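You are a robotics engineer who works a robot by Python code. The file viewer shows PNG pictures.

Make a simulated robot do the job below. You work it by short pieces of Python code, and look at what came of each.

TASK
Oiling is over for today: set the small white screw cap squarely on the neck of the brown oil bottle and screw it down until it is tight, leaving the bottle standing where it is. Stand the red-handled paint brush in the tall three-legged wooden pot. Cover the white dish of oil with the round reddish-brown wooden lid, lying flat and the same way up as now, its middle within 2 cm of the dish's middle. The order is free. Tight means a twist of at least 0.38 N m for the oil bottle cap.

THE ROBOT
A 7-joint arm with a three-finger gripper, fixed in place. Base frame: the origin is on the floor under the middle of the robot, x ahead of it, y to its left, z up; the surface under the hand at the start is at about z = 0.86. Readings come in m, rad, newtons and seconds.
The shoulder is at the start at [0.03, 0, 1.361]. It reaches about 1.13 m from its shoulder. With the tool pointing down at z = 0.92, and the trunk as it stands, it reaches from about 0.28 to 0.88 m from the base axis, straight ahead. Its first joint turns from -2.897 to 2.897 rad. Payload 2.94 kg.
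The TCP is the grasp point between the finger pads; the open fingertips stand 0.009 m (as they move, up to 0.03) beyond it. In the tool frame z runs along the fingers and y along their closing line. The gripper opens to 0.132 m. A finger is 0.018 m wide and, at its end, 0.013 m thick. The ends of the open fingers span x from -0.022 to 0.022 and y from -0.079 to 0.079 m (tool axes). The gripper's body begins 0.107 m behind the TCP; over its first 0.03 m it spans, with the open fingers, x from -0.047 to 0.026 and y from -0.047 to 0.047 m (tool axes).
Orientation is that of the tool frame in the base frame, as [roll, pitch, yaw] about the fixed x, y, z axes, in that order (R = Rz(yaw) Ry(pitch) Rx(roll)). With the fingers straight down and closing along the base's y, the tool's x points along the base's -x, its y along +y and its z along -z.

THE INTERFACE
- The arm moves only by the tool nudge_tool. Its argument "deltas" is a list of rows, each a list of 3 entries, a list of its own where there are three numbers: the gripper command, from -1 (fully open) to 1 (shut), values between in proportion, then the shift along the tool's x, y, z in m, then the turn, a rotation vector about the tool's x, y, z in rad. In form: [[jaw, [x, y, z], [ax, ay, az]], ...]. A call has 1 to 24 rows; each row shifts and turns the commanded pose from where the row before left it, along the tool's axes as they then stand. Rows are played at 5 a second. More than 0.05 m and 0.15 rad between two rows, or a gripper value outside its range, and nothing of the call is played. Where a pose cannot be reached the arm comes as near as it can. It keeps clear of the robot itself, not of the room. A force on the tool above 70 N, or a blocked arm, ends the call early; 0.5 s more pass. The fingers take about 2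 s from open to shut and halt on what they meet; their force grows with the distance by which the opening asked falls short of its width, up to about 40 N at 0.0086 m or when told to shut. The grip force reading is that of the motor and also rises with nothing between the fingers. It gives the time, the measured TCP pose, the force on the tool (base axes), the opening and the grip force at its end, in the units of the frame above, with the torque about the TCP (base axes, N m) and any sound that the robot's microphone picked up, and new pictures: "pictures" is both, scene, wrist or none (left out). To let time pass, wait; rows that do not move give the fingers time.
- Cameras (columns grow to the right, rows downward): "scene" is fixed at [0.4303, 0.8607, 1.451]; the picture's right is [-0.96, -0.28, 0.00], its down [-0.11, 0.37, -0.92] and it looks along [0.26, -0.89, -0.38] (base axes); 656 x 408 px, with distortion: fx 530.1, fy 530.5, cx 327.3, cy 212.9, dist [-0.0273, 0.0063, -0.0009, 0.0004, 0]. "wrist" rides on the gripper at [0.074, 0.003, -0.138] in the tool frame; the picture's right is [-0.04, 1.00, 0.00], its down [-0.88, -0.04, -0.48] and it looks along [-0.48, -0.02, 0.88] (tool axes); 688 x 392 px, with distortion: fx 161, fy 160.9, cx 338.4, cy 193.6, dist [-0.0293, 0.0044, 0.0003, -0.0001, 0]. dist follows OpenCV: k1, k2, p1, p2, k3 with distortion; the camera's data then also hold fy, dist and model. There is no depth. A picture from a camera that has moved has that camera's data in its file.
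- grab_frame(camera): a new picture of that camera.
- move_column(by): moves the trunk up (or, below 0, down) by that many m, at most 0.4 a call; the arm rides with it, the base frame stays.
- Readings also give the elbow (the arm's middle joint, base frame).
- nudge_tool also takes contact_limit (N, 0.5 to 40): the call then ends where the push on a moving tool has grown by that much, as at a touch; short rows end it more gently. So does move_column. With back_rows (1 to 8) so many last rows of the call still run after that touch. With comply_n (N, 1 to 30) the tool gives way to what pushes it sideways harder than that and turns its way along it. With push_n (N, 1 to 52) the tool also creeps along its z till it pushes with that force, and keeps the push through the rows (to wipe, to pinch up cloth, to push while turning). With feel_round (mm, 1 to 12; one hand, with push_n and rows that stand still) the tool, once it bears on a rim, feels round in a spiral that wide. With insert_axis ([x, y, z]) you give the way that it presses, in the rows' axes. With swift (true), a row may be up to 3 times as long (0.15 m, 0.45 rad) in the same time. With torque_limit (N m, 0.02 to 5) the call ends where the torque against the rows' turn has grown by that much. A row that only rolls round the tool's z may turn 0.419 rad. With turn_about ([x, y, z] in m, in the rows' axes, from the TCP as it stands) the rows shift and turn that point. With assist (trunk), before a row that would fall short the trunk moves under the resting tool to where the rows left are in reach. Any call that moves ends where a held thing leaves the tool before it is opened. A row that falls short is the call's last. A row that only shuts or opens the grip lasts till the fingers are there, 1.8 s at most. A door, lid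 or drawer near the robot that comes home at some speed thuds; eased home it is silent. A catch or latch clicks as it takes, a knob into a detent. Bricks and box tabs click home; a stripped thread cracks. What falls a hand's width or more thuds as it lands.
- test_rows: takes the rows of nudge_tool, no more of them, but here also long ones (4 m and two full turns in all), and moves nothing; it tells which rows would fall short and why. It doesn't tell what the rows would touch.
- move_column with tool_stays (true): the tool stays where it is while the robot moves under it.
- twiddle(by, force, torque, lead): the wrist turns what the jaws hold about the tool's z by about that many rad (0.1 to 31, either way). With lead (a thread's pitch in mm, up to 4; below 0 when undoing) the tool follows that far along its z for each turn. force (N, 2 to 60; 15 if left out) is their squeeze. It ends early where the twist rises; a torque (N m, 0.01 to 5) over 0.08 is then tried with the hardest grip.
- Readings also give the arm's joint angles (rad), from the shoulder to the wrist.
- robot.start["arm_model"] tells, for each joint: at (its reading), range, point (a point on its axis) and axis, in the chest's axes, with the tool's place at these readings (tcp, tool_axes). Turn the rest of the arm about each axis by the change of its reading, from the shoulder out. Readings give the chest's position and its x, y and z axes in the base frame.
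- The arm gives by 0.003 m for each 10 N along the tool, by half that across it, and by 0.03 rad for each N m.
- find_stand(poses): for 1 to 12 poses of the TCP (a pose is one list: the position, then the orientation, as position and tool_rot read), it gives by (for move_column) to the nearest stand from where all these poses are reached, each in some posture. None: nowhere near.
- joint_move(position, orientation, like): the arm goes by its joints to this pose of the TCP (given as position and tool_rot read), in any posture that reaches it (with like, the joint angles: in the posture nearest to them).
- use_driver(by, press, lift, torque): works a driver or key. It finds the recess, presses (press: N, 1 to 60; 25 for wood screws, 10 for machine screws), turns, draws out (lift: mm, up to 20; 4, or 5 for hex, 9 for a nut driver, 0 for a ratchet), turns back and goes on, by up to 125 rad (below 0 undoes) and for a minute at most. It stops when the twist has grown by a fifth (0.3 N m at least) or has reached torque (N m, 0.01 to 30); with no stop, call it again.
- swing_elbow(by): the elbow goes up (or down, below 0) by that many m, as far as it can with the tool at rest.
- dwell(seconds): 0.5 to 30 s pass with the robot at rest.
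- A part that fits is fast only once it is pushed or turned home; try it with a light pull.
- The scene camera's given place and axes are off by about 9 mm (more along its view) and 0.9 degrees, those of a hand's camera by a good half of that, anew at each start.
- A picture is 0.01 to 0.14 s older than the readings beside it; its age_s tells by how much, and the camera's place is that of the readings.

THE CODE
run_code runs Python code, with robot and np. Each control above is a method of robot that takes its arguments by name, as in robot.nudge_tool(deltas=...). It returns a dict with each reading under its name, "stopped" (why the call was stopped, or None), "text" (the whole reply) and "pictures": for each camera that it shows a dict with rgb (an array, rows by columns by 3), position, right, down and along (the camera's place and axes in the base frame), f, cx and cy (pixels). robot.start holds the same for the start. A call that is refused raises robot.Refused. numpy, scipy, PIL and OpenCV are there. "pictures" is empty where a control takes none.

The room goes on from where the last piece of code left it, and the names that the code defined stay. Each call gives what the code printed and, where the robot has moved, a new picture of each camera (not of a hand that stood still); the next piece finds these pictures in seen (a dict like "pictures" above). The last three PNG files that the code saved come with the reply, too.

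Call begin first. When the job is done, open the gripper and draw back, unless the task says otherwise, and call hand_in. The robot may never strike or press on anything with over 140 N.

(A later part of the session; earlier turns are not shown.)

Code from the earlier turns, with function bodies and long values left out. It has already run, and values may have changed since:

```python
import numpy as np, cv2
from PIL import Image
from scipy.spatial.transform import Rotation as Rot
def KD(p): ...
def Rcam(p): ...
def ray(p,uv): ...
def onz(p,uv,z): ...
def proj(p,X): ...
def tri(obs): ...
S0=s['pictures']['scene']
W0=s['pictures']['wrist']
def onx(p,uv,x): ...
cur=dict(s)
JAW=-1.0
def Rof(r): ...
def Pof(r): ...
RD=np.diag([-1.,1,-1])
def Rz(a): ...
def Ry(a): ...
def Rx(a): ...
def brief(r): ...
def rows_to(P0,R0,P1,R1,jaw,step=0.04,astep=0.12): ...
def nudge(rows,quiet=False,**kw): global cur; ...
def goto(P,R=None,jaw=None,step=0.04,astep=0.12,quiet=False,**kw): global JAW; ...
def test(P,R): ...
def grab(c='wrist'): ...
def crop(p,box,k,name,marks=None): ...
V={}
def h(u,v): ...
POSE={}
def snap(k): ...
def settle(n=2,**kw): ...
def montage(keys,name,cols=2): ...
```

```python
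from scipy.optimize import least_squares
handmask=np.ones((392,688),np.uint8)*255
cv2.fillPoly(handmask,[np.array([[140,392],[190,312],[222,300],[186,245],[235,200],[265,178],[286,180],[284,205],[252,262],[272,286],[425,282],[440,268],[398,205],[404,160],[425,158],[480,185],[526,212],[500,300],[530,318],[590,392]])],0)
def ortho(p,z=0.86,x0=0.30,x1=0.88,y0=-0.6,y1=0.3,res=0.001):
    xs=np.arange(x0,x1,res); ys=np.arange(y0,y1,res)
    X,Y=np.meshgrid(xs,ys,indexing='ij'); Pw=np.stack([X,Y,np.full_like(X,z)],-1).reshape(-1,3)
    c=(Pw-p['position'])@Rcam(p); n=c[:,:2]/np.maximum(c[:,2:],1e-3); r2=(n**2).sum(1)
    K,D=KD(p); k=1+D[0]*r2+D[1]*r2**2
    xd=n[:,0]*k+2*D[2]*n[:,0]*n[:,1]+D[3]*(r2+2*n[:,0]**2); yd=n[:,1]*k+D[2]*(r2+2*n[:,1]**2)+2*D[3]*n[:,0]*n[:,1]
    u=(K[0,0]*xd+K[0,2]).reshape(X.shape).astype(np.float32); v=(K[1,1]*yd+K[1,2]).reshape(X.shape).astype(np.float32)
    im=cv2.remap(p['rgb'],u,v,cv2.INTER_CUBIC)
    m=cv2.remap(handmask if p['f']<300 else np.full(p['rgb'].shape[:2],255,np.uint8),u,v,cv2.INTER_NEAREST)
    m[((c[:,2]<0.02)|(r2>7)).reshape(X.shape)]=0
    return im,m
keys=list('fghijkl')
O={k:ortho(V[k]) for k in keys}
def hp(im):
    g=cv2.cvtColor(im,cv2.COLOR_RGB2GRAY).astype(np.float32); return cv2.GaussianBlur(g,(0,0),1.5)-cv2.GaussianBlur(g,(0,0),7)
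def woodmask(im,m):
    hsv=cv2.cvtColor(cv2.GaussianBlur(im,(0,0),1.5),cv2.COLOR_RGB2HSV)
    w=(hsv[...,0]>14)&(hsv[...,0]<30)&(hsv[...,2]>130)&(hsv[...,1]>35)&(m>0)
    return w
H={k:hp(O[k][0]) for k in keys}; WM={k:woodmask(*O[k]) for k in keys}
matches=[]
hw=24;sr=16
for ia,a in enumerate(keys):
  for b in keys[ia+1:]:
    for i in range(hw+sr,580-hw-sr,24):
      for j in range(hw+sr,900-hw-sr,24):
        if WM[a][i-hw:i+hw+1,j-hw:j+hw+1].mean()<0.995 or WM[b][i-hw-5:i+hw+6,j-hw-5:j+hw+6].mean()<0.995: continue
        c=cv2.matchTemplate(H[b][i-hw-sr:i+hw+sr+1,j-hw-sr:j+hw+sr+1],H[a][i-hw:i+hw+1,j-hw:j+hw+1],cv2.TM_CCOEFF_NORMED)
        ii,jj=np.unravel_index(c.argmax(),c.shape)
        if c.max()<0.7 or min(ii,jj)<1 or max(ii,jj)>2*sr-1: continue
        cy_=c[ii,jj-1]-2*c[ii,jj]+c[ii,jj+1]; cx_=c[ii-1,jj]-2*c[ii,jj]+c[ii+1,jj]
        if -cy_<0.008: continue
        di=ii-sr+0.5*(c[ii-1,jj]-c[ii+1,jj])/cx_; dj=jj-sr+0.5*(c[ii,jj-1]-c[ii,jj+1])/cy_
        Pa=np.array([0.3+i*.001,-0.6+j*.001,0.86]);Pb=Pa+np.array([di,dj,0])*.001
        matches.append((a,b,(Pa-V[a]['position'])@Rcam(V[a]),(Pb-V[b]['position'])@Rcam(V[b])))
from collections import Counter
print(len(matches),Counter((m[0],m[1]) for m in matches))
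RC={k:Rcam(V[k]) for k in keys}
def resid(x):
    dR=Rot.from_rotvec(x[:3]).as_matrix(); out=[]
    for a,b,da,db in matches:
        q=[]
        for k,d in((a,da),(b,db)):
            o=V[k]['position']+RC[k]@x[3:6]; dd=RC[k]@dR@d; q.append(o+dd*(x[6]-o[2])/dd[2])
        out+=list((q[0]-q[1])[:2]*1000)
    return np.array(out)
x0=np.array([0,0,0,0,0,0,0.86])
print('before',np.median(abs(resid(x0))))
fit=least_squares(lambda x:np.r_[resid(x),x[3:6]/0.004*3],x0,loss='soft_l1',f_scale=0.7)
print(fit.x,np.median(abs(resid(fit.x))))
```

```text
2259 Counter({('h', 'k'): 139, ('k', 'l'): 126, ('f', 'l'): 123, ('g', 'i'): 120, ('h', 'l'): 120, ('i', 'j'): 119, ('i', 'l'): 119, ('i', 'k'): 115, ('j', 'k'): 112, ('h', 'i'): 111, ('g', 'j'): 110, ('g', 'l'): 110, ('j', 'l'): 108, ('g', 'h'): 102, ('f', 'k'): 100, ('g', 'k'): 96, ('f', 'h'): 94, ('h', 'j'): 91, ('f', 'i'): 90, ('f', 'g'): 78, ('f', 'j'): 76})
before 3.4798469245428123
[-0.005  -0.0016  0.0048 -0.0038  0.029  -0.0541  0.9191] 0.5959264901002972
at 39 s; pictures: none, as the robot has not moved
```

```python
def go(P,R=None,jaw=None,step=0.04,astep=0.12,quiet=False,nz=2,**kw):
    global JAW
    if jaw is not None: JAW=jaw
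    if R is None: R=Rof(cur)
    rows=rows_to(Pof(cur),Rof(cur),np.array(P,float),R,JAW,step,astep)+[[float(JAW),[0,0,0],[0,0,0]]]*nz
    for i in range(0,len(rows),24):
        r=nudge(rows[i:i+24],quiet=True,**kw)
        if r['stopped']: break
    if not quiet: brief(r)
    return r
go([0.60,-0.2,1.03],Rx(0.55)@RD); snap('m')
go([0.60,-0.2,1.03],Rx(-0.55)@RD); snap('n')
go([0.60,-0.2,1.05],Ry(0.35)@RD); snap('o')
go([0.70,-0.2,1.05],Ry(-0.5)@RD); snap('p')
def getmatches(keys):
    O={k:ortho(V[k]) for k in keys}
    H={k:hp(O[k][0]) for k in keys}; WM={k:woodmask(*O[k]) for k in keys}
    matches=[]
    for ia,a in enumerate(keys):
      for b in keys[ia+1:]:
        for i in range(hw+sr,580-hw-sr,32):
          for j in range(hw+sr,900-hw-sr,32):
            if WM[a][i-hw:i+hw+1,j-hw:j+hw+1].mean()<0.995 or WM[b][i-hw-5:i+hw+6,j-hw-5:j+hw+6].mean()<0.995: continue
            c=cv2.matchTemplate(H[b][i-hw-sr:i+hw+sr+1,j-hw-sr:j+hw+sr+1],H[a][i-hw:i+hw+1,j-hw:j+hw+1],cv2.TM_CCOEFF_NORMED)
            ii,jj=np.unravel_index(c.argmax(),c.shape)
            if c.max()<0.7 or min(ii,jj)<1 or max(ii,jj)>2*sr-1: continue
            cy_=c[ii,jj-1]-2*c[ii,jj]+c[ii,jj+1]; cx_=c[ii-1,jj]-2*c[ii,jj]+c[ii+1,jj]
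            if -cy_<0.008: continue
            di=ii-sr+0.5*(c[ii-1,jj]-c[ii+1,jj])/cx_; dj=jj-sr+0.5*(c[ii,jj-1]-c[ii,jj+1])/cy_
            Pa=np.array([0.3+i*.001,-0.6+j*.001,0.86]);Pb=Pa+np.array([di,dj,0])*.001
            matches.append((a,b,(Pa-V[a]['position'])@Rcam(V[a]),(Pb-V[b]['position'])@Rcam(V[b])))
    return matches
keys=list('fghijklmnop'); matches=getmatches(keys)
ia=np.array([keys.index(m[0]) for m in matches]);ib=np.array([keys.index(m[1]) for m in matches])
DA=np.array([m[2] for m in matches]);DB=np.array([m[3] for m in matches])
RCs=np.array([Rcam(V[k]) for k in keys]);PCs=np.array([V[k]['position'] for k in keys])
def resid(x):
    dR=Rot.from_rotvec(x[:3]).as_matrix(); e=x[7:].reshape(-1,6)
    Rk=Rot.from_rotvec(e[:,:3]).as_matrix()@RCs@dR; Pk=PCs+RCs@x[3:6]+e[:,3:]
    q=[]
    for i,D in((ia,DA),(ib,DB)):
        d=np.einsum('nij,nj->ni',Rk[i],D); o=Pk[i]; q.append(o+d*((x[6]-o[:,2])/d[:,2])[:,None])
    return ((q[0]-q[1])[:,:2]*1000).ravel()
x0=np.r_[0,0,0,0,0,0,0.86,np.zeros(6*len(keys))]
sg=np.tile([0.002]*3+[0.0007]*3,len(keys))
fit=least_squares(lambda x:np.r_[resid(x)*0.5,x[3:6]/0.004,x[7:]/sg],x0,loss='soft_l1',f_scale=1.0)
print(len(matches),fit.x[:7],np.median(abs(resid(fit.x)))); print(fit.x[7:].reshape(-1,6)*1000)
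```

```text
t 41.8 p [0.5992, -0.1999, 1.0297] rot [2.585, 0.0, 3.141] F [0.4, 0.5, 0.4] T [0.0, -0.05, 0.0] w 0.1319 g 0.0 stop None
    ['mean force: [0.11, 0.0, 0.27]', "joints allow a turn about the tool's z of: [3.84, -2.094]"]
t 45.1 p [0.6013, -0.1997, 1.0296] rot [-2.587, 0.003, 3.141] F [0.9, -0.2, -0.2] T [-0.01, -0.03, -0.01] w 0.1319 g 0.0 stop None
    ['mean force: [0.13, -0.05, 0.04]', "joints allow a turn about the tool's z of: [2.443, -3.84]"]
t 46.9 p [0.6005, -0.2008, 1.0506] rot [3.141, -0.355, 3.14] F [0.8, 0.4, -0.3] T [-0.03, -0.03, -0.01] w 0.1319 g 0.1 stop None
    ['mean force: [0.18, 0.5, 0.75]', "joints allow a turn about the tool's z of: [3.142, -2.618]"]
t 49.9 p [0.6996, -0.1993, 1.0516] rot [3.137, 0.501, -3.137] F [0.7, -0.1, 0.7] T [0.01, -0.01, 0.02] w 0.1319 g 0.1 stop None
    ['mean force: [0.46, -0.02, 0.1]', "joints allow a turn about the tool's z of: [4.887, -2.269]"]
2890 [-0.0058  0.0005  0.002  -0.004   0.0007 -0.001   0.8612] 0.14061956822750132
[[-0.8613 -0.3368 -0.3353  1.932  -0.1939  0.1715]
 [-0.2909 -1.9143  2.0605  0.3744  0.181   0.3333]
 [-0.4811 -1.0211 -0.0353 -0.4624 -0.2917 -0.0789]
 [ 0.9536 -1.4664 -1.2447 -0.0727 -0.2149  0.112 ]
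 [ 2.7228  0.2881 -1.2203 -0.1588  0.6249 -0.3019]
 [ 0.1511 -0.2525 -0.0924  0.1162 -0.1103 -0.8538]
 [-1.274   0.3182  1.6942 -0.4839 -0.0379 -0.0254]
 [ 2.0779 -0.8302 -0.4248  0.6244  0.1347  0.3311]
 [ 0.9649 -1.4882 -1.0925 -0.1807  0.6692  0.3671]
 [ 1.6908  1.5693  0.2055 -0.3627  0.1271 -0.2739]
 [-0.5767 -0.4064  0.3534 -0.0611 -1.0034 -0.0252]]
at 50 s; pictures: scene, wrist
```

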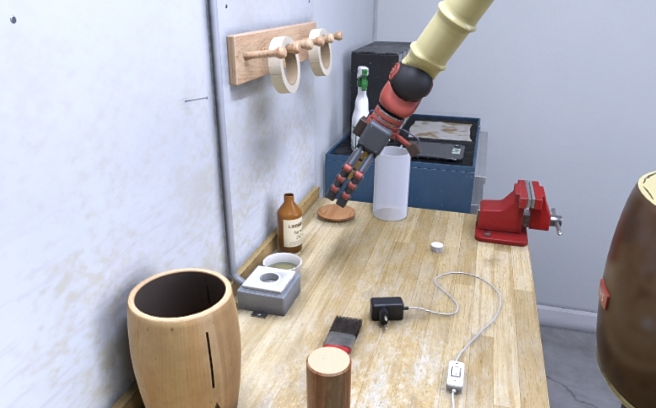

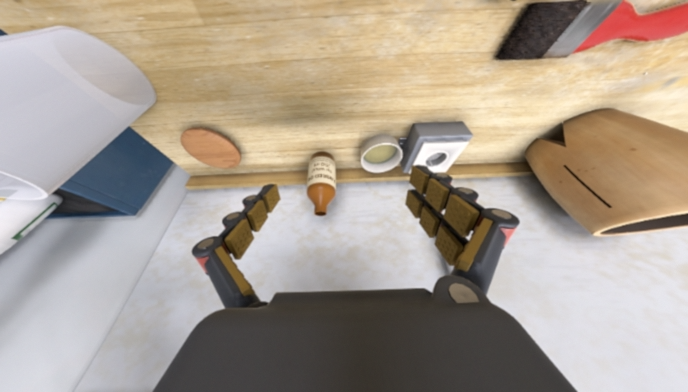

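```python
CAL=fit.x[:6].copy(); ZT=0.861
def fix(p):
    if p.get('fixed'): return p
    q=dict(p); R=Rcam(p); q['position']=np.array(p['position'])+R@CAL[3:]; R2=R@Rot.from_rotvec(CAL[:3]).as_matrix()
    q['right'],q['down'],q['along']=R2.T; q['fixed']=True; return q
for k in V: V[k]=fix(V[k])
def snap(k):
    r=robot.grab_frame(camera='wrist'); V[k]=fix(r['pictures']['wrist']); POSE[k]=(Pof(cur),Rof(cur)); return V[k]
go([0.80,-0.238,1.04],Ry(-0.45)@RD); snap('q')
go([0.80,-0.11,0.99],Ry(-0.35)@RD); snap('r')
go([0.76,-0.2,1.06],Ry(-0.35)@RD,quiet=True)
go([0.78,-0.36,1.05],Rz(-0.8)@Ry(-0.3)@RD); snap('s')
montage('qrs','m.png')
```

```text
t 51.3 p [0.7974, -0.2404, 1.0399] rot [-3.137, 0.447, -3.141] F [-0.4, 0.3, -0.5] T [-0.01, -0.03, 0.0] w 0.1319 g 0.1 stop None
    ['mean force: [0.51, -0.28, 0.08]', "joints allow a turn about the tool's z of: [3.665, -2.269]"]
t 53.6 p [0.8043, -0.1089, 0.9878] rot [3.141, 0.355, 3.139] F [0.7, 0.8, -0.1] T [0.0, 0.0, 0.02] w 0.1319 g 0.0 stop None
    ['mean force: [0.16, 0.33, -0.17]', "joints allow a turn about the tool's z of: [3.316, -2.618]"]
t 58.9 p [0.7793, -0.3576, 1.0478] rot [-3.14, 0.302, 2.343] F [-0.6, 0.0, -0.4] T [-0.01, -0.05, 0.02] w 0.1319 g 0.1 stop None
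    ['mean force: [-0.1, -0.08, -0.06]', "joints allow a turn about the tool's z of: [2.443, -3.491]"]
at 59 s; pictures: scene, wrist, m.png
```

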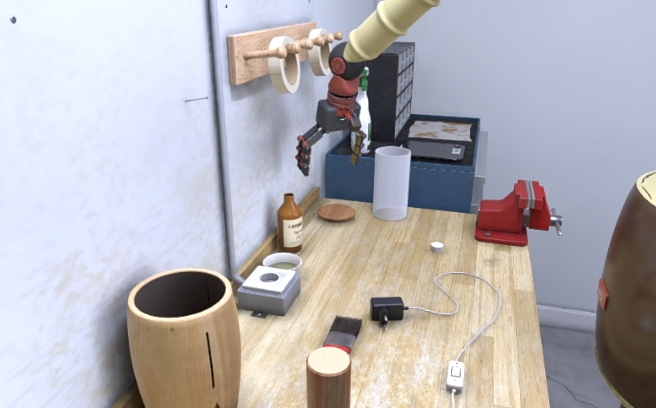

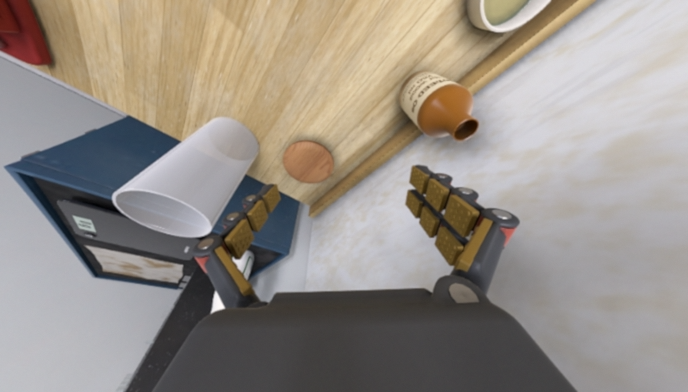

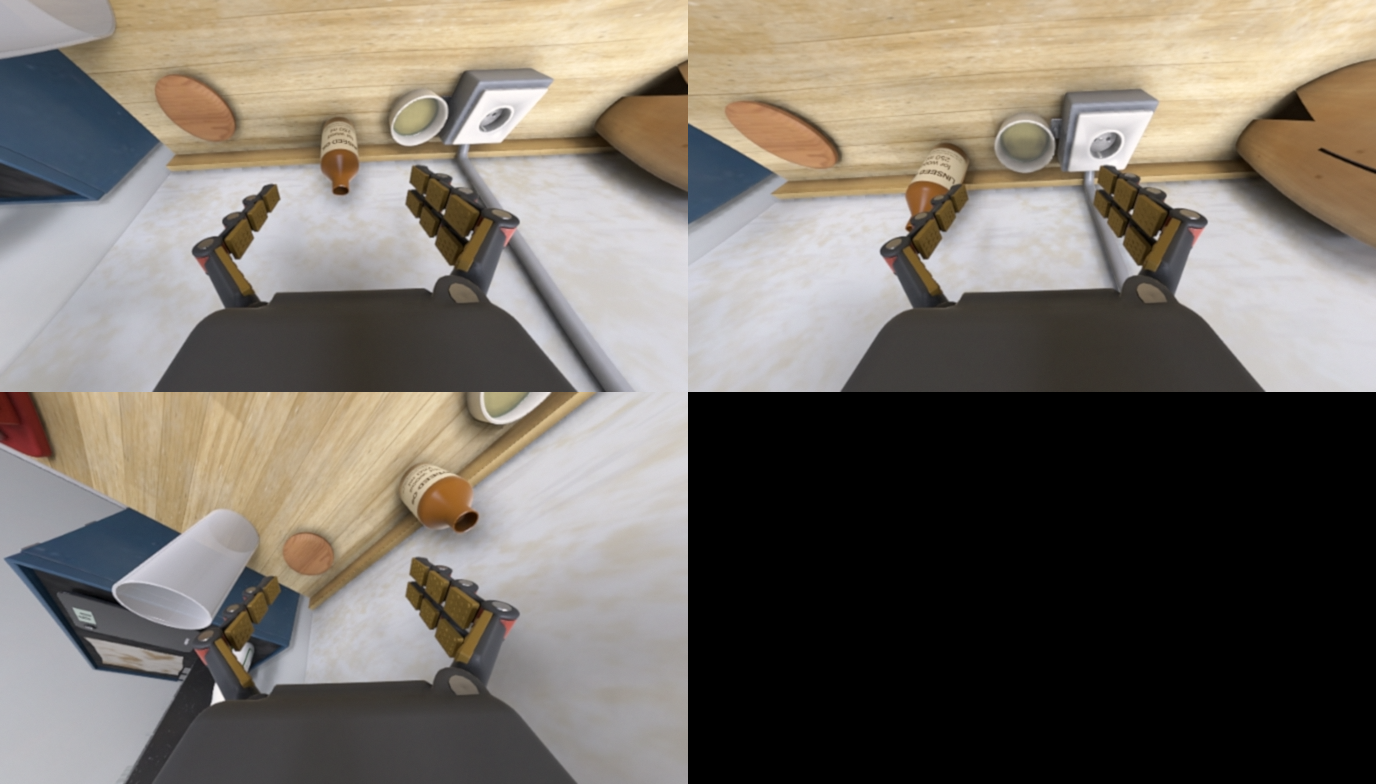

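```python
from scipy.ndimage import map_coordinates
from scipy.optimize import minimize
TH=np.linspace(0,2*np.pi,48,endpoint=False)
def circ(c,r,th=TH): return np.stack([c[0]+r*np.cos(th),c[1]+r*np.sin(th),np.full_like(th,c[2])],1)
def tiles(keys,c,rad,circles,name,size=330,cols=4,pts=None):
    ims=[]
    for k in keys:
        p=V[k] if isinstance(k,str) else k; uv=proj(p,circ(c,rad)); m=proj(p,np.array(c))[0]; hw_=max(abs(uv-m).max(),6)
        sc=size/(2*hw_); M=np.array([[sc,0,size/2-sc*m[0]],[0,sc,size/2-sc*m[1]]])
        im=cv2.warpAffine(p['rgb'],M,(size,size),flags=cv2.INTER_CUBIC)
        for cc,rr in circles:
            for q in proj(p,circ(cc,rr))@M[:,:2].T+M[:,2]: cv2.circle(im,(int(round(q[0])),int(round(q[1]))),1,(0,255,0),-1)
        if pts is not None:
            for q in proj(p,pts)@M[:,:2].T+M[:,2]: cv2.circle(im,(int(round(q[0])),int(round(q[1]))),2,(255,0,255),-1)
        cv2.putText(im,str(k) if isinstance(k,str) else '',(5,18),0,0.6,(255,0,0),2); ims.append(im)
    while len(ims)%cols: ims.append(np.zeros_like(ims[0]))
    Image.fromarray(np.vstack([np.hstack(ims[i:i+cols]) for i in range(0,len(ims),cols)])).save(name)
def fitcirc(keys,c,r,d=0.0012,fixz=False):
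    ims={k:cv2.GaussianBlur(V[k]['rgb'].astype(np.float32),(0,0),0.5) for k in keys}
    def samp(k,uv): return np.stack([map_coordinates(ims[k][...,i],[uv[:,1],uv[:,0]],order=1,mode='nearest') for i in range(3)],1)
    def cost(x):
        x=x/1000; cc=[x[0],x[1],c[2] if fixz else x[2]]; t=0
        for k in keys:
            u=proj(V[k],circ(cc,x[3])); tg=np.roll(u,-1,0)-np.roll(u,1,0); n=np.stack([tg[:,1],-tg[:,0]],1); n/=np.linalg.norm(n,axis=1)[:,None]
            t+=np.sqrt(np.linalg.norm(samp(k,u+.7*n)-samp(k,u-.7*n),axis=1)+1).mean()
        return -t
    x0=np.r_[c,r]*1000
    o=minimize(cost,x0,method='Nelder-Mead',options=dict(initial_simplex=np.vstack([x0,x0+np.eye(4)*1.5]),xatol=.02,fatol=1e-3)); return o.x/1000
print(tri([(V['q'],(340.7,190)),(V['s'],(466,128.5)),(V['k'],(621,87)),(V['g'],(132,257.5)),(V['p'],(320.5,212))]))
nk=fitcirc('qskgpb',[0.845,-0.242,0.998],0.0115); print('neck',nk)
tiles('qskgpbje',nk[:3],0.022,[(nk[:3],nk[3])],'a.png')
di=fitcirc('qrhjpli',[0.81,-0.113,0.89],0.037); print('dish',di)
tiles('qrhjplik',di[:3],0.06,[(di[:3],di[3])],'b.png')
li=fitcirc('qrsgpil',[0.786,-0.468,0.868],0.047); print('lid',li)
tiles('qrsgpilj',li[:3],0.065,[(li[:3],li[3])],'c.png')
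```

```text
(array([ 0.847 , -0.2419,  1.0008]), [0.0007, 0.0008, 0.0017, 0.0011, 0.0017])
neck [ 0.8462 -0.2428  1.0029  0.0104]
dish [ 0.8099 -0.1168  0.8882  0.0324]
lid [ 0.7901 -0.4687  0.8758  0.0532]
at 59 s; pictures: a.png, b.png, c.png
```

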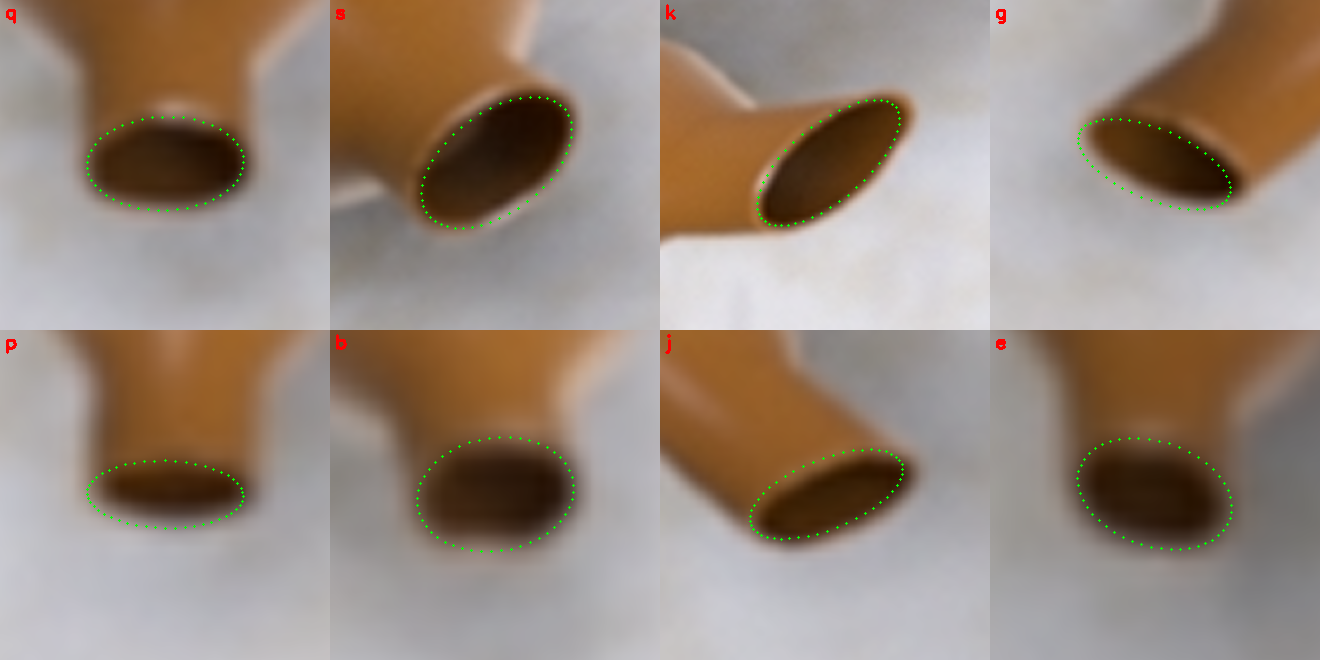

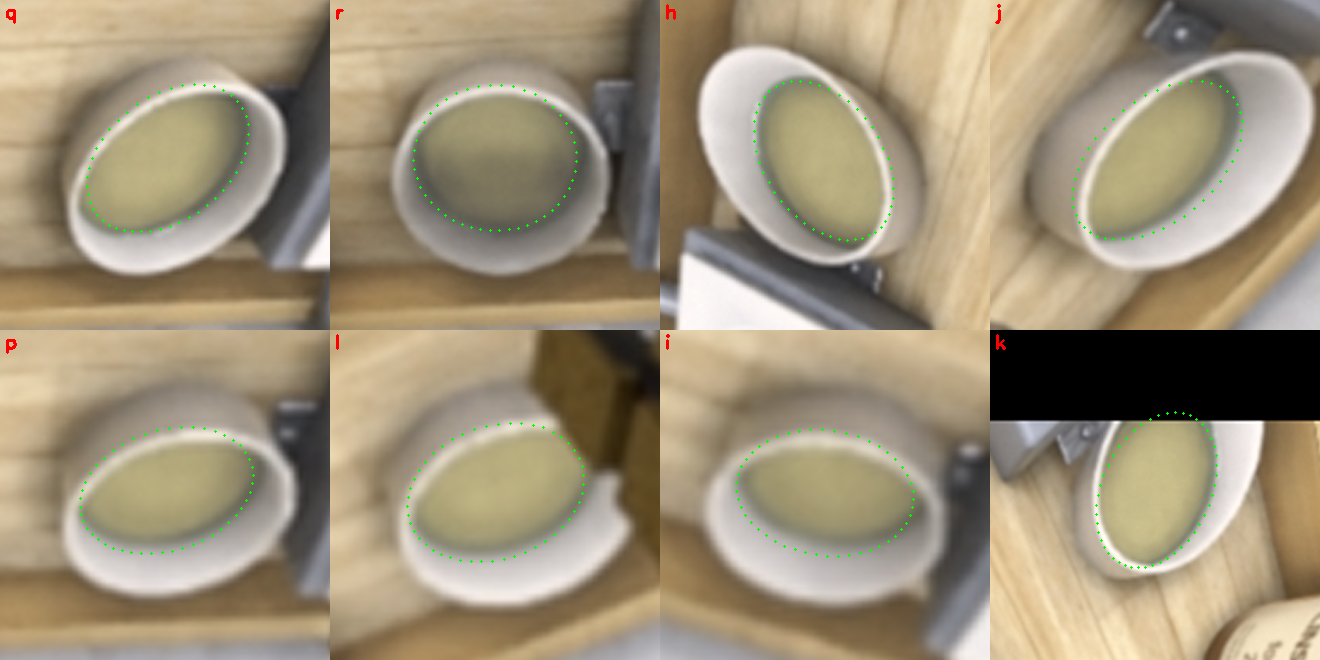

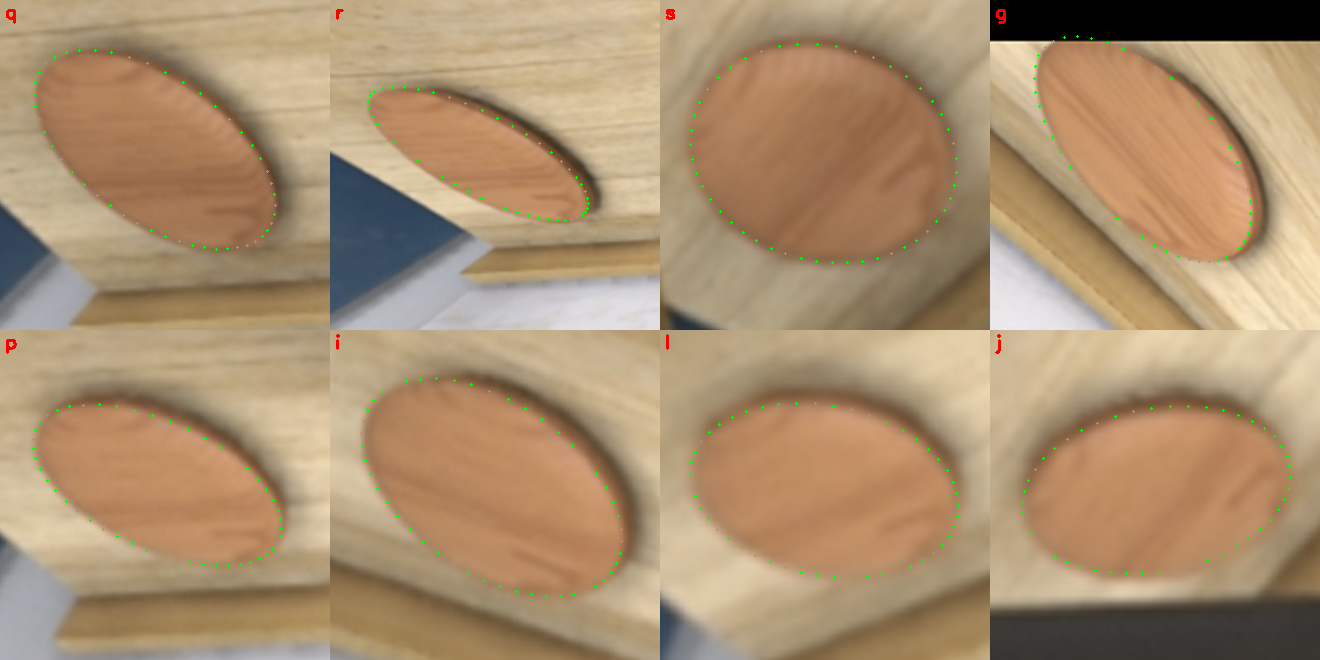

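```python
di=fitcirc('qrhjpli',[0.81,-0.116,0.905],0.04); print('dish',di)
tiles('qrhjplik',di[:3],0.09,[(di[:3],di[3])],'a.png')
cp=fitcirc('fghijkl',[0.497,-0.339,0.874],0.013); print('cap',cp)
tiles('fghijkbl',cp[:3],0.025,[(cp[:3],cp[3]),([cp[0],cp[1],ZT],cp[3])],'b.png')
cu=fitcirc('abcfs',[0.655,-0.505,1.03],0.05); print('cup',cu)
po=fitcirc('acehp',[0.79,0.31,1.07],0.068); print('pot',po)
tiles('abcfs',cu[:3],0.08,[(cu[:3],cu[3])],'c1.png',cols=5,size=270)
tiles('acehp',po[:3],0.10,[(po[:3],po[3])],'c2.png',cols=5,size=270)
Image.fromarray(np.vstack([np.array(Image.open('c1.png')),np.array(Image.open('c2.png'))])).save('c.png')
import os; os.remove('c1.png'); os.remove('c2.png')
```

```text
dish [ 0.8127 -0.1143  0.9022  0.041 ]
cap [ 0.4996 -0.3395  0.8751  0.0149]
cup [ 0.6538 -0.5069  1.0309  0.0518]
pot [0.8018 0.2954 1.0622 0.0599]
at 59 s; pictures: a.png, b.png, c.png
```

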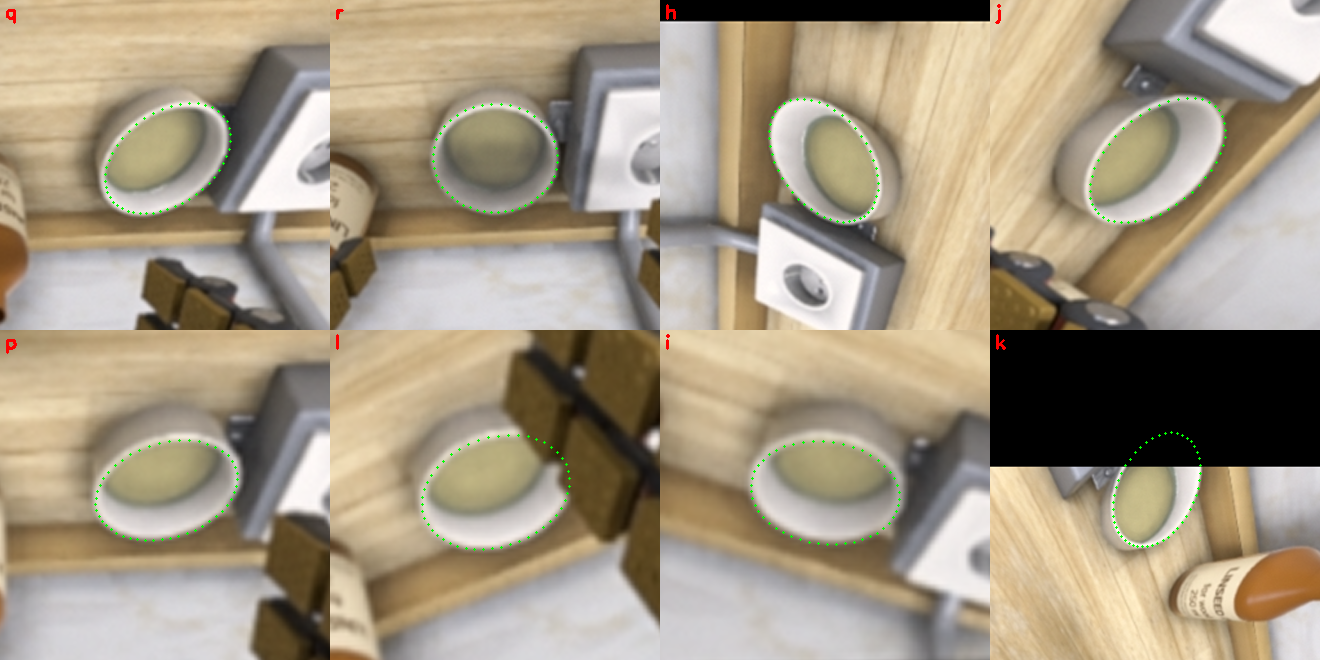

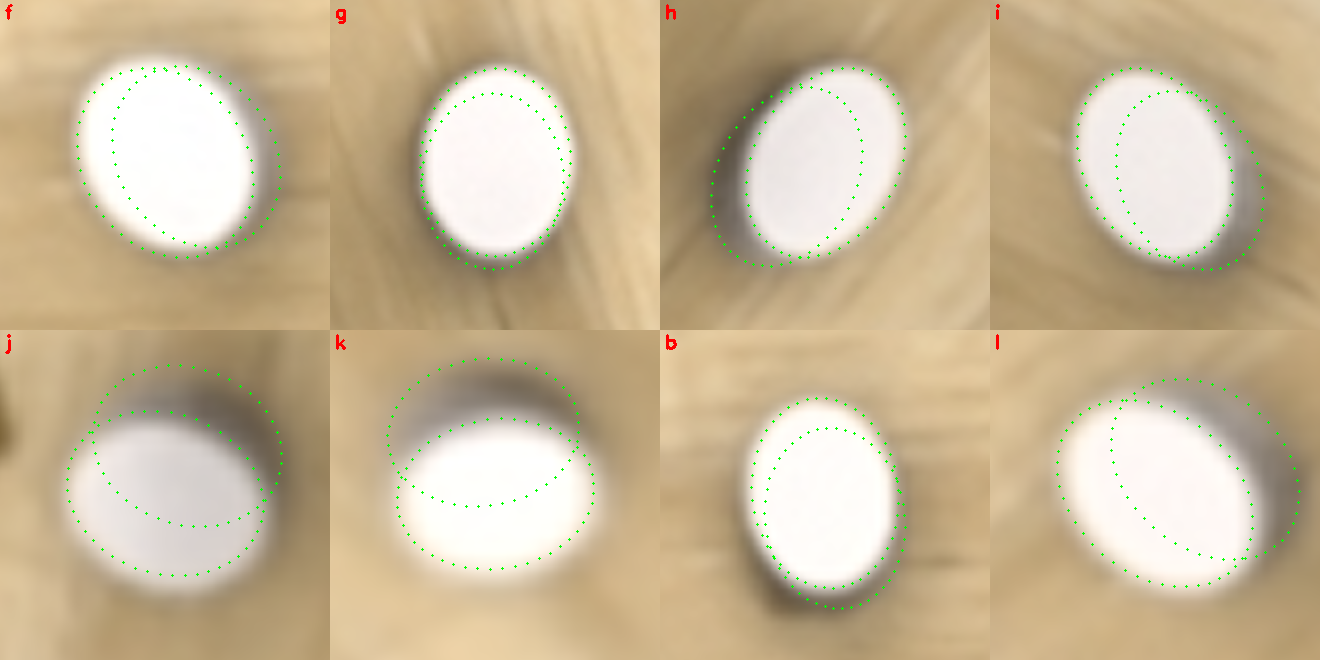

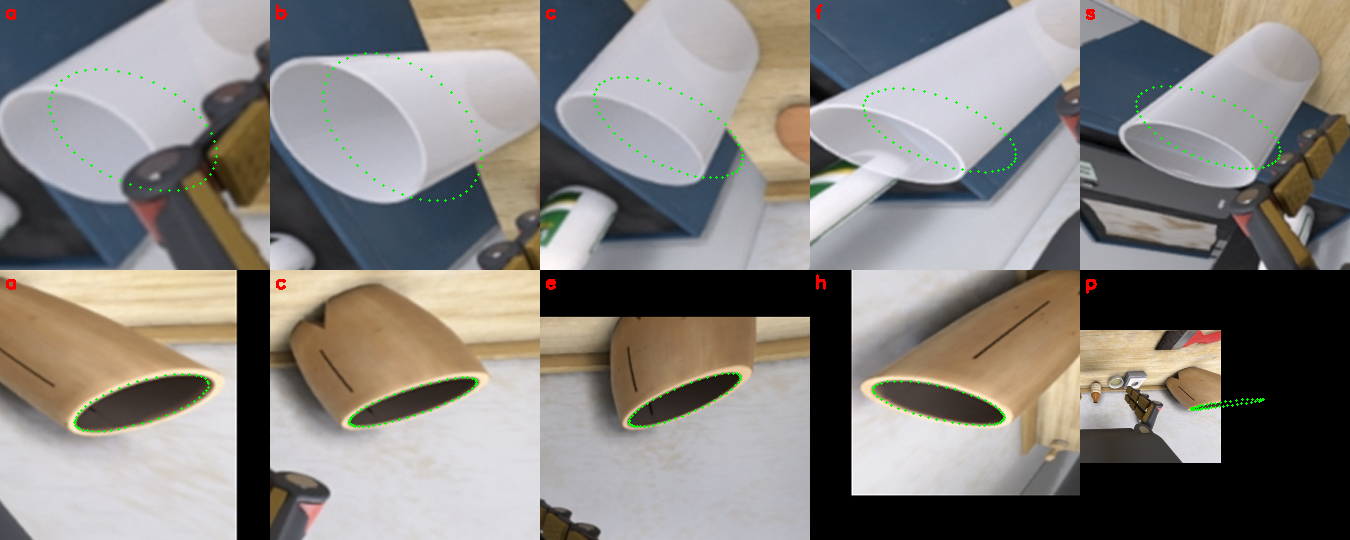

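```python
cu=fitcirc('abcfs',[0.655,-0.525,1.055],0.05); print('cup',cu)
tiles('abcfs',cu[:3],0.08,[(cu[:3],cu[3])],'c.png',cols=5,size=270)
crop(V['r'],(300,75,480,200),7,'a.png'); crop(V['h'],(115,30,245,190),6,'b.png')
```

```text
cup [ 0.6511 -0.5337  1.0445  0.0476]
at 59 s; pictures: c.png, a.png, b.png
```

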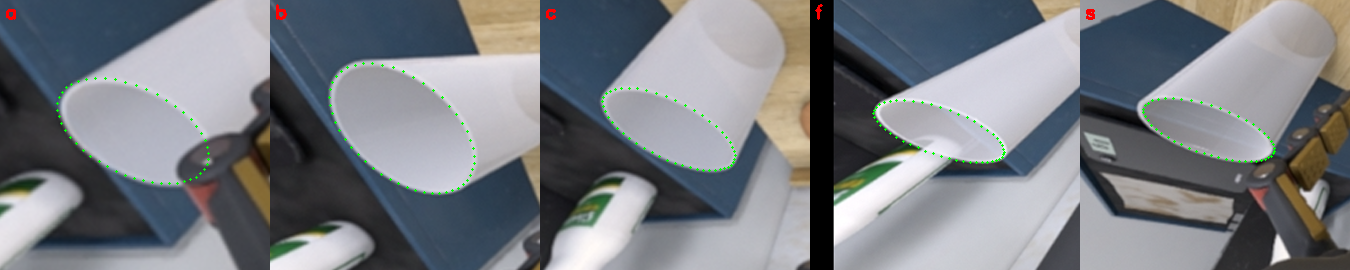

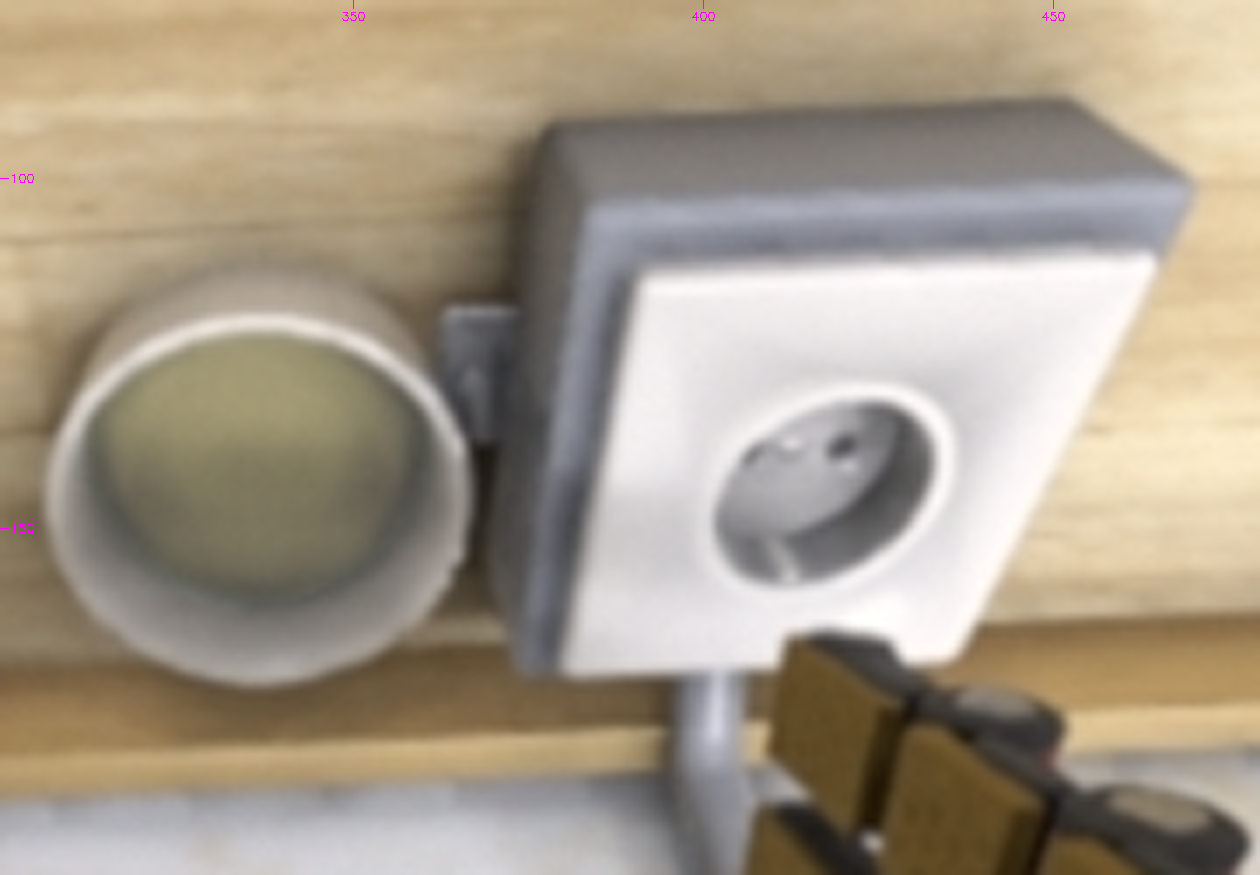

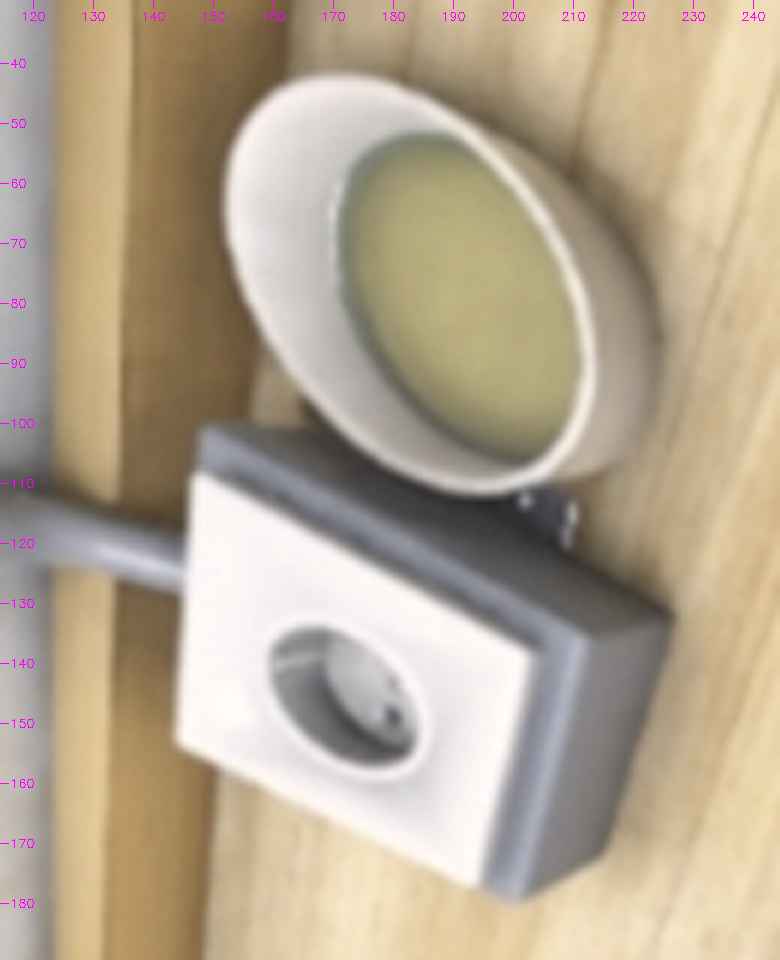

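```python
def cz(box,k): return lambda X,Y:(box[0]+X/k-.5,box[1]+Y/k-.5)
A=cz((300,75),7);B=cz((115,30),6)
for n,a,b in [('front',(585,205),(592,637)),('back',(515,672),(200,424)),('white f',(637,270),(535,653)),('white b',(560,675),(192,470)),('white f2',(1160,256),(480,888))]:
    print(n,tri([(V['r'],A(*a)),(V['h'],B(*b))]))
print('strip foot',onz(V['r'],A(100,668),ZT),onz(V['r'],A(1200,620),ZT),onz(V['h'],B(287,40),ZT))
for z in (0.885,0.895,0.9): print('strip top',z,onz(V['r'],A(100,755),z),onz(V['h'],B(130,200),z),onz(V['r'],A(100,795),z),onz(V['h'],B(55,200),z))
# scene calibration by rim edges
V['S']=dict(S0)
circs=[(nk[:3],nk[3]),(di[:3],di[3]),(li[:3],li[3]),(cp[:3],cp[3]),(cu[:3],cu[3]),(po[:3],po[3])]
im=cv2.resize(S0['rgb'],None,fx=2,fy=2,interpolation=cv2.INTER_CUBIC)
pts3=np.array([nk[:3],di[:3],li[:3],cp[:3],cu[:3],po[:3]])
pts2=np.array([h(577.5,389.5),h(565,523),h(672.5,423),h(873.5,490),h(785,302),h(360,588)])
def scam(x):
    q=dict(S0); R=Rcam(S0)@Rot.from_rotvec(x[:3]).as_matrix(); q['position']=S0['position']+x[3:]; q['right'],q['down'],q['along']=R.T; q['fixed']=True; return q
f2=least_squares(lambda x:np.r_[(proj(scam(x),pts3)-pts2).ravel()/0.5,x[:3]/0.015,x[3:]/0.008],np.zeros(6)); print(f2.x,f2.fun[:12]*.5)
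SC=scam(f2.x)
def sfix(p): q=dict(SC); q['rgb']=p['rgb']; return q
for c,r in circs:
    for q in proj(SC,circ(c,r)): cv2.circle(im,(int(round(q[0]*2+.5)),int(round(q[1]*2+.5))),0,(0,255,0),-1)
Image.fromarray(im).save('a.png')
```

```text
front (array([ 0.7545, -0.0597,  0.905 ]), [0.001, 0.001])
back (array([ 0.8447, -0.0623,  0.9134]), [0.0002, 0.0002])
white f (array([ 0.7602, -0.0532,  0.9164]), [0.0008, 0.0008])
white b (array([ 0.8364, -0.0559,  0.9239]), [0.0004, 0.0004])
white f2 (array([0.7666, 0.0384, 0.9044]), [0.0008, 0.0008])
strip foot [ 0.8833 -0.1611  0.861 ] [0.8824 0.1344 0.861 ] [ 0.8795 -0.1419  0.861 ]
strip top 0.885 [ 0.8925 -0.1605  0.885 ] [ 0.8889 -0.0924  0.885 ] [ 0.9078 -0.163   0.885 ] [ 0.9049 -0.0821  0.885 ]
strip top 0.895 [ 0.8826 -0.1581  0.895 ] [ 0.8792 -0.0964  0.895 ] [ 0.8971 -0.1604  0.895 ] [ 0.8947 -0.0864  0.895 ]
strip top 0.9 [ 0.8776 -0.1569  0.9   ] [ 0.8743 -0.0984  0.9   ] [ 0.8918 -0.1591  0.9   ] [ 0.8895 -0.0886  0.9   ]
[-0.0121 -0.0059 -0.0009 -0.0056 -0.0189  0.0036] [-1.1358  0.7369  0.2692 -1.1828  0.1286  0.3116  0.2154  0.2056  0.1977 -0.0184  0.2736 -0.0049]
at 59 s; pictures: a.png
```

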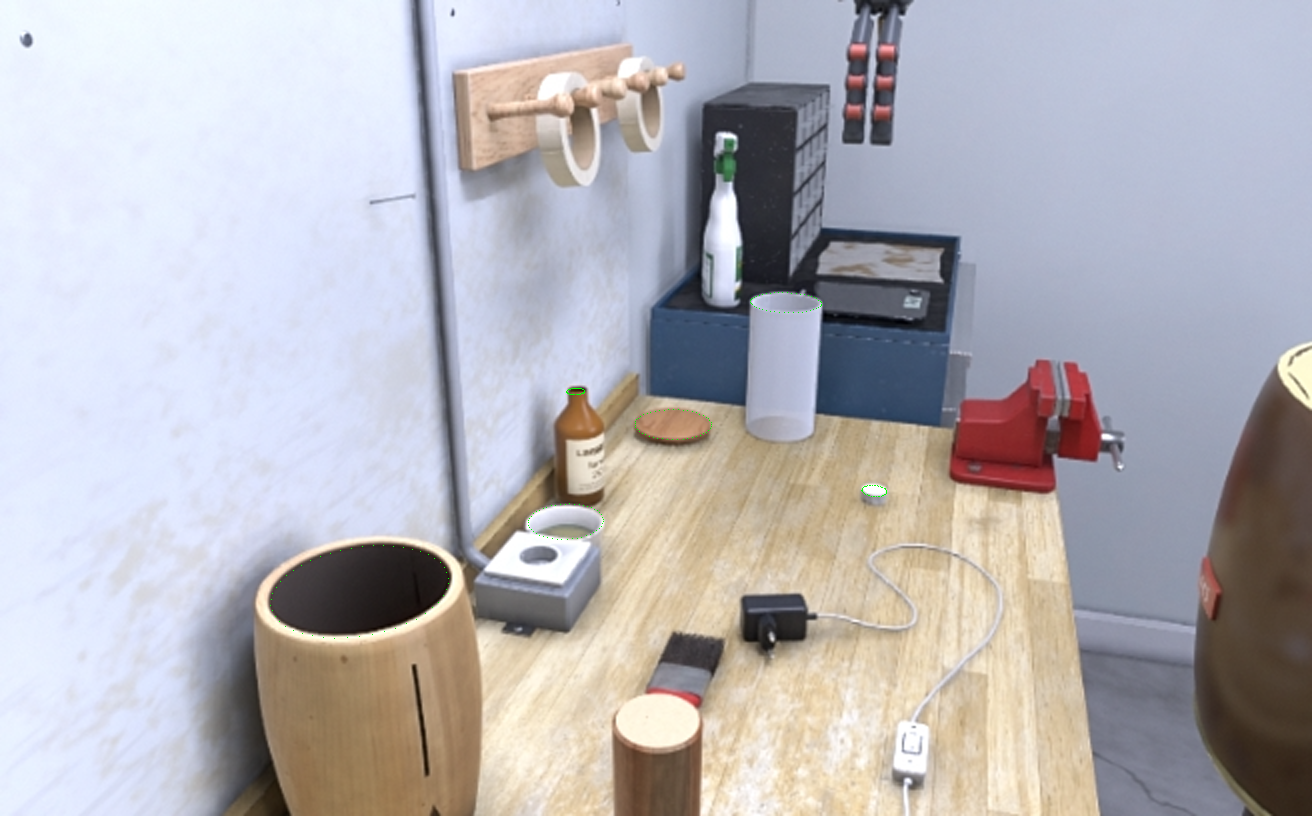

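```python
go([0.66,-0.22,1.12],Rz(-0.4)@RD,quiet=True)
go([0.56,0.08,1.16],Rz(np.pi/2+0.2)@RD)
def setjaw(j,quiet=True,n=1):
    global JAW
    JAW=float(j); return nudge([[JAW,[0,0,0],[0,0,0]]]*(1+n),quiet=quiet)
def w2j(w): return 1-2*w/0.132
FG={}
ims=[];ims2=[]
for w in [0.132,0.107,0.07,0.04,0.029,0.012]:
    r=setjaw(w2j(w),n=2); print(w,r['width'],r['grasp_force'])
    ps=sfix(grab('scene')); pw=fix(grab()); FG[w]=(ps,pw,Pof(cur),Rof(cur))
    P,R=Pof(cur),Rof(cur)
    m=proj(ps,P+R@[0,0,-0.05])[0].astype(int); k=3.4
    x0,y0=m[0]-66,m[1]-66
    im=cv2.resize(np.ascontiguousarray(ps['rgb'][y0:y0+132,x0:x0+132]),None,fx=k,fy=k,interpolation=cv2.INTER_CUBIC)
    for zz in (0,0.01,0.02,0.03):
        for yy in (-w/2,w/2):
            q=(proj(ps,P+R@[0,yy,zz])[0]-[x0,y0]+.5)*k; cv2.circle(im,(int(q[0]),int(q[1])),2,(0,255,0),-1)
    ims.append(im); ims2.append(cv2.resize(pw['rgb'][130:300,230:460],None,fx=2,fy=2,interpolation=cv2.INTER_CUBIC))
Image.fromarray(np.vstack([np.hstack(ims[:3]),np.hstack(ims[3:])])).save('a.png')
Image.fromarray(np.vstack([np.hstack(ims2[:3]),np.hstack(ims2[3:])])).save('b.png')
```

```text
t 66.8 p [0.5594, 0.0786, 1.1625] rot [3.14, -0.004, -1.369] F [-0.2, 0.1, 0.1] T [-0.02, 0.0, 0.01] w 0.1319 g 0.0 stop None
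    ['mean force: [-0.21, 0.18, -0.09]', "joints allow a turn about the tool's z of: [4.538, -1.396]"]
0.132 0.1319 0.1
0.107 0.1066 0.1
0.07 0.0697 0.0
0.04 0.0399 0.1
0.029 0.0286 0.1
0.012 0.0119 0.0
at 75 s; pictures: scene, wrist, a.png, b.png
```

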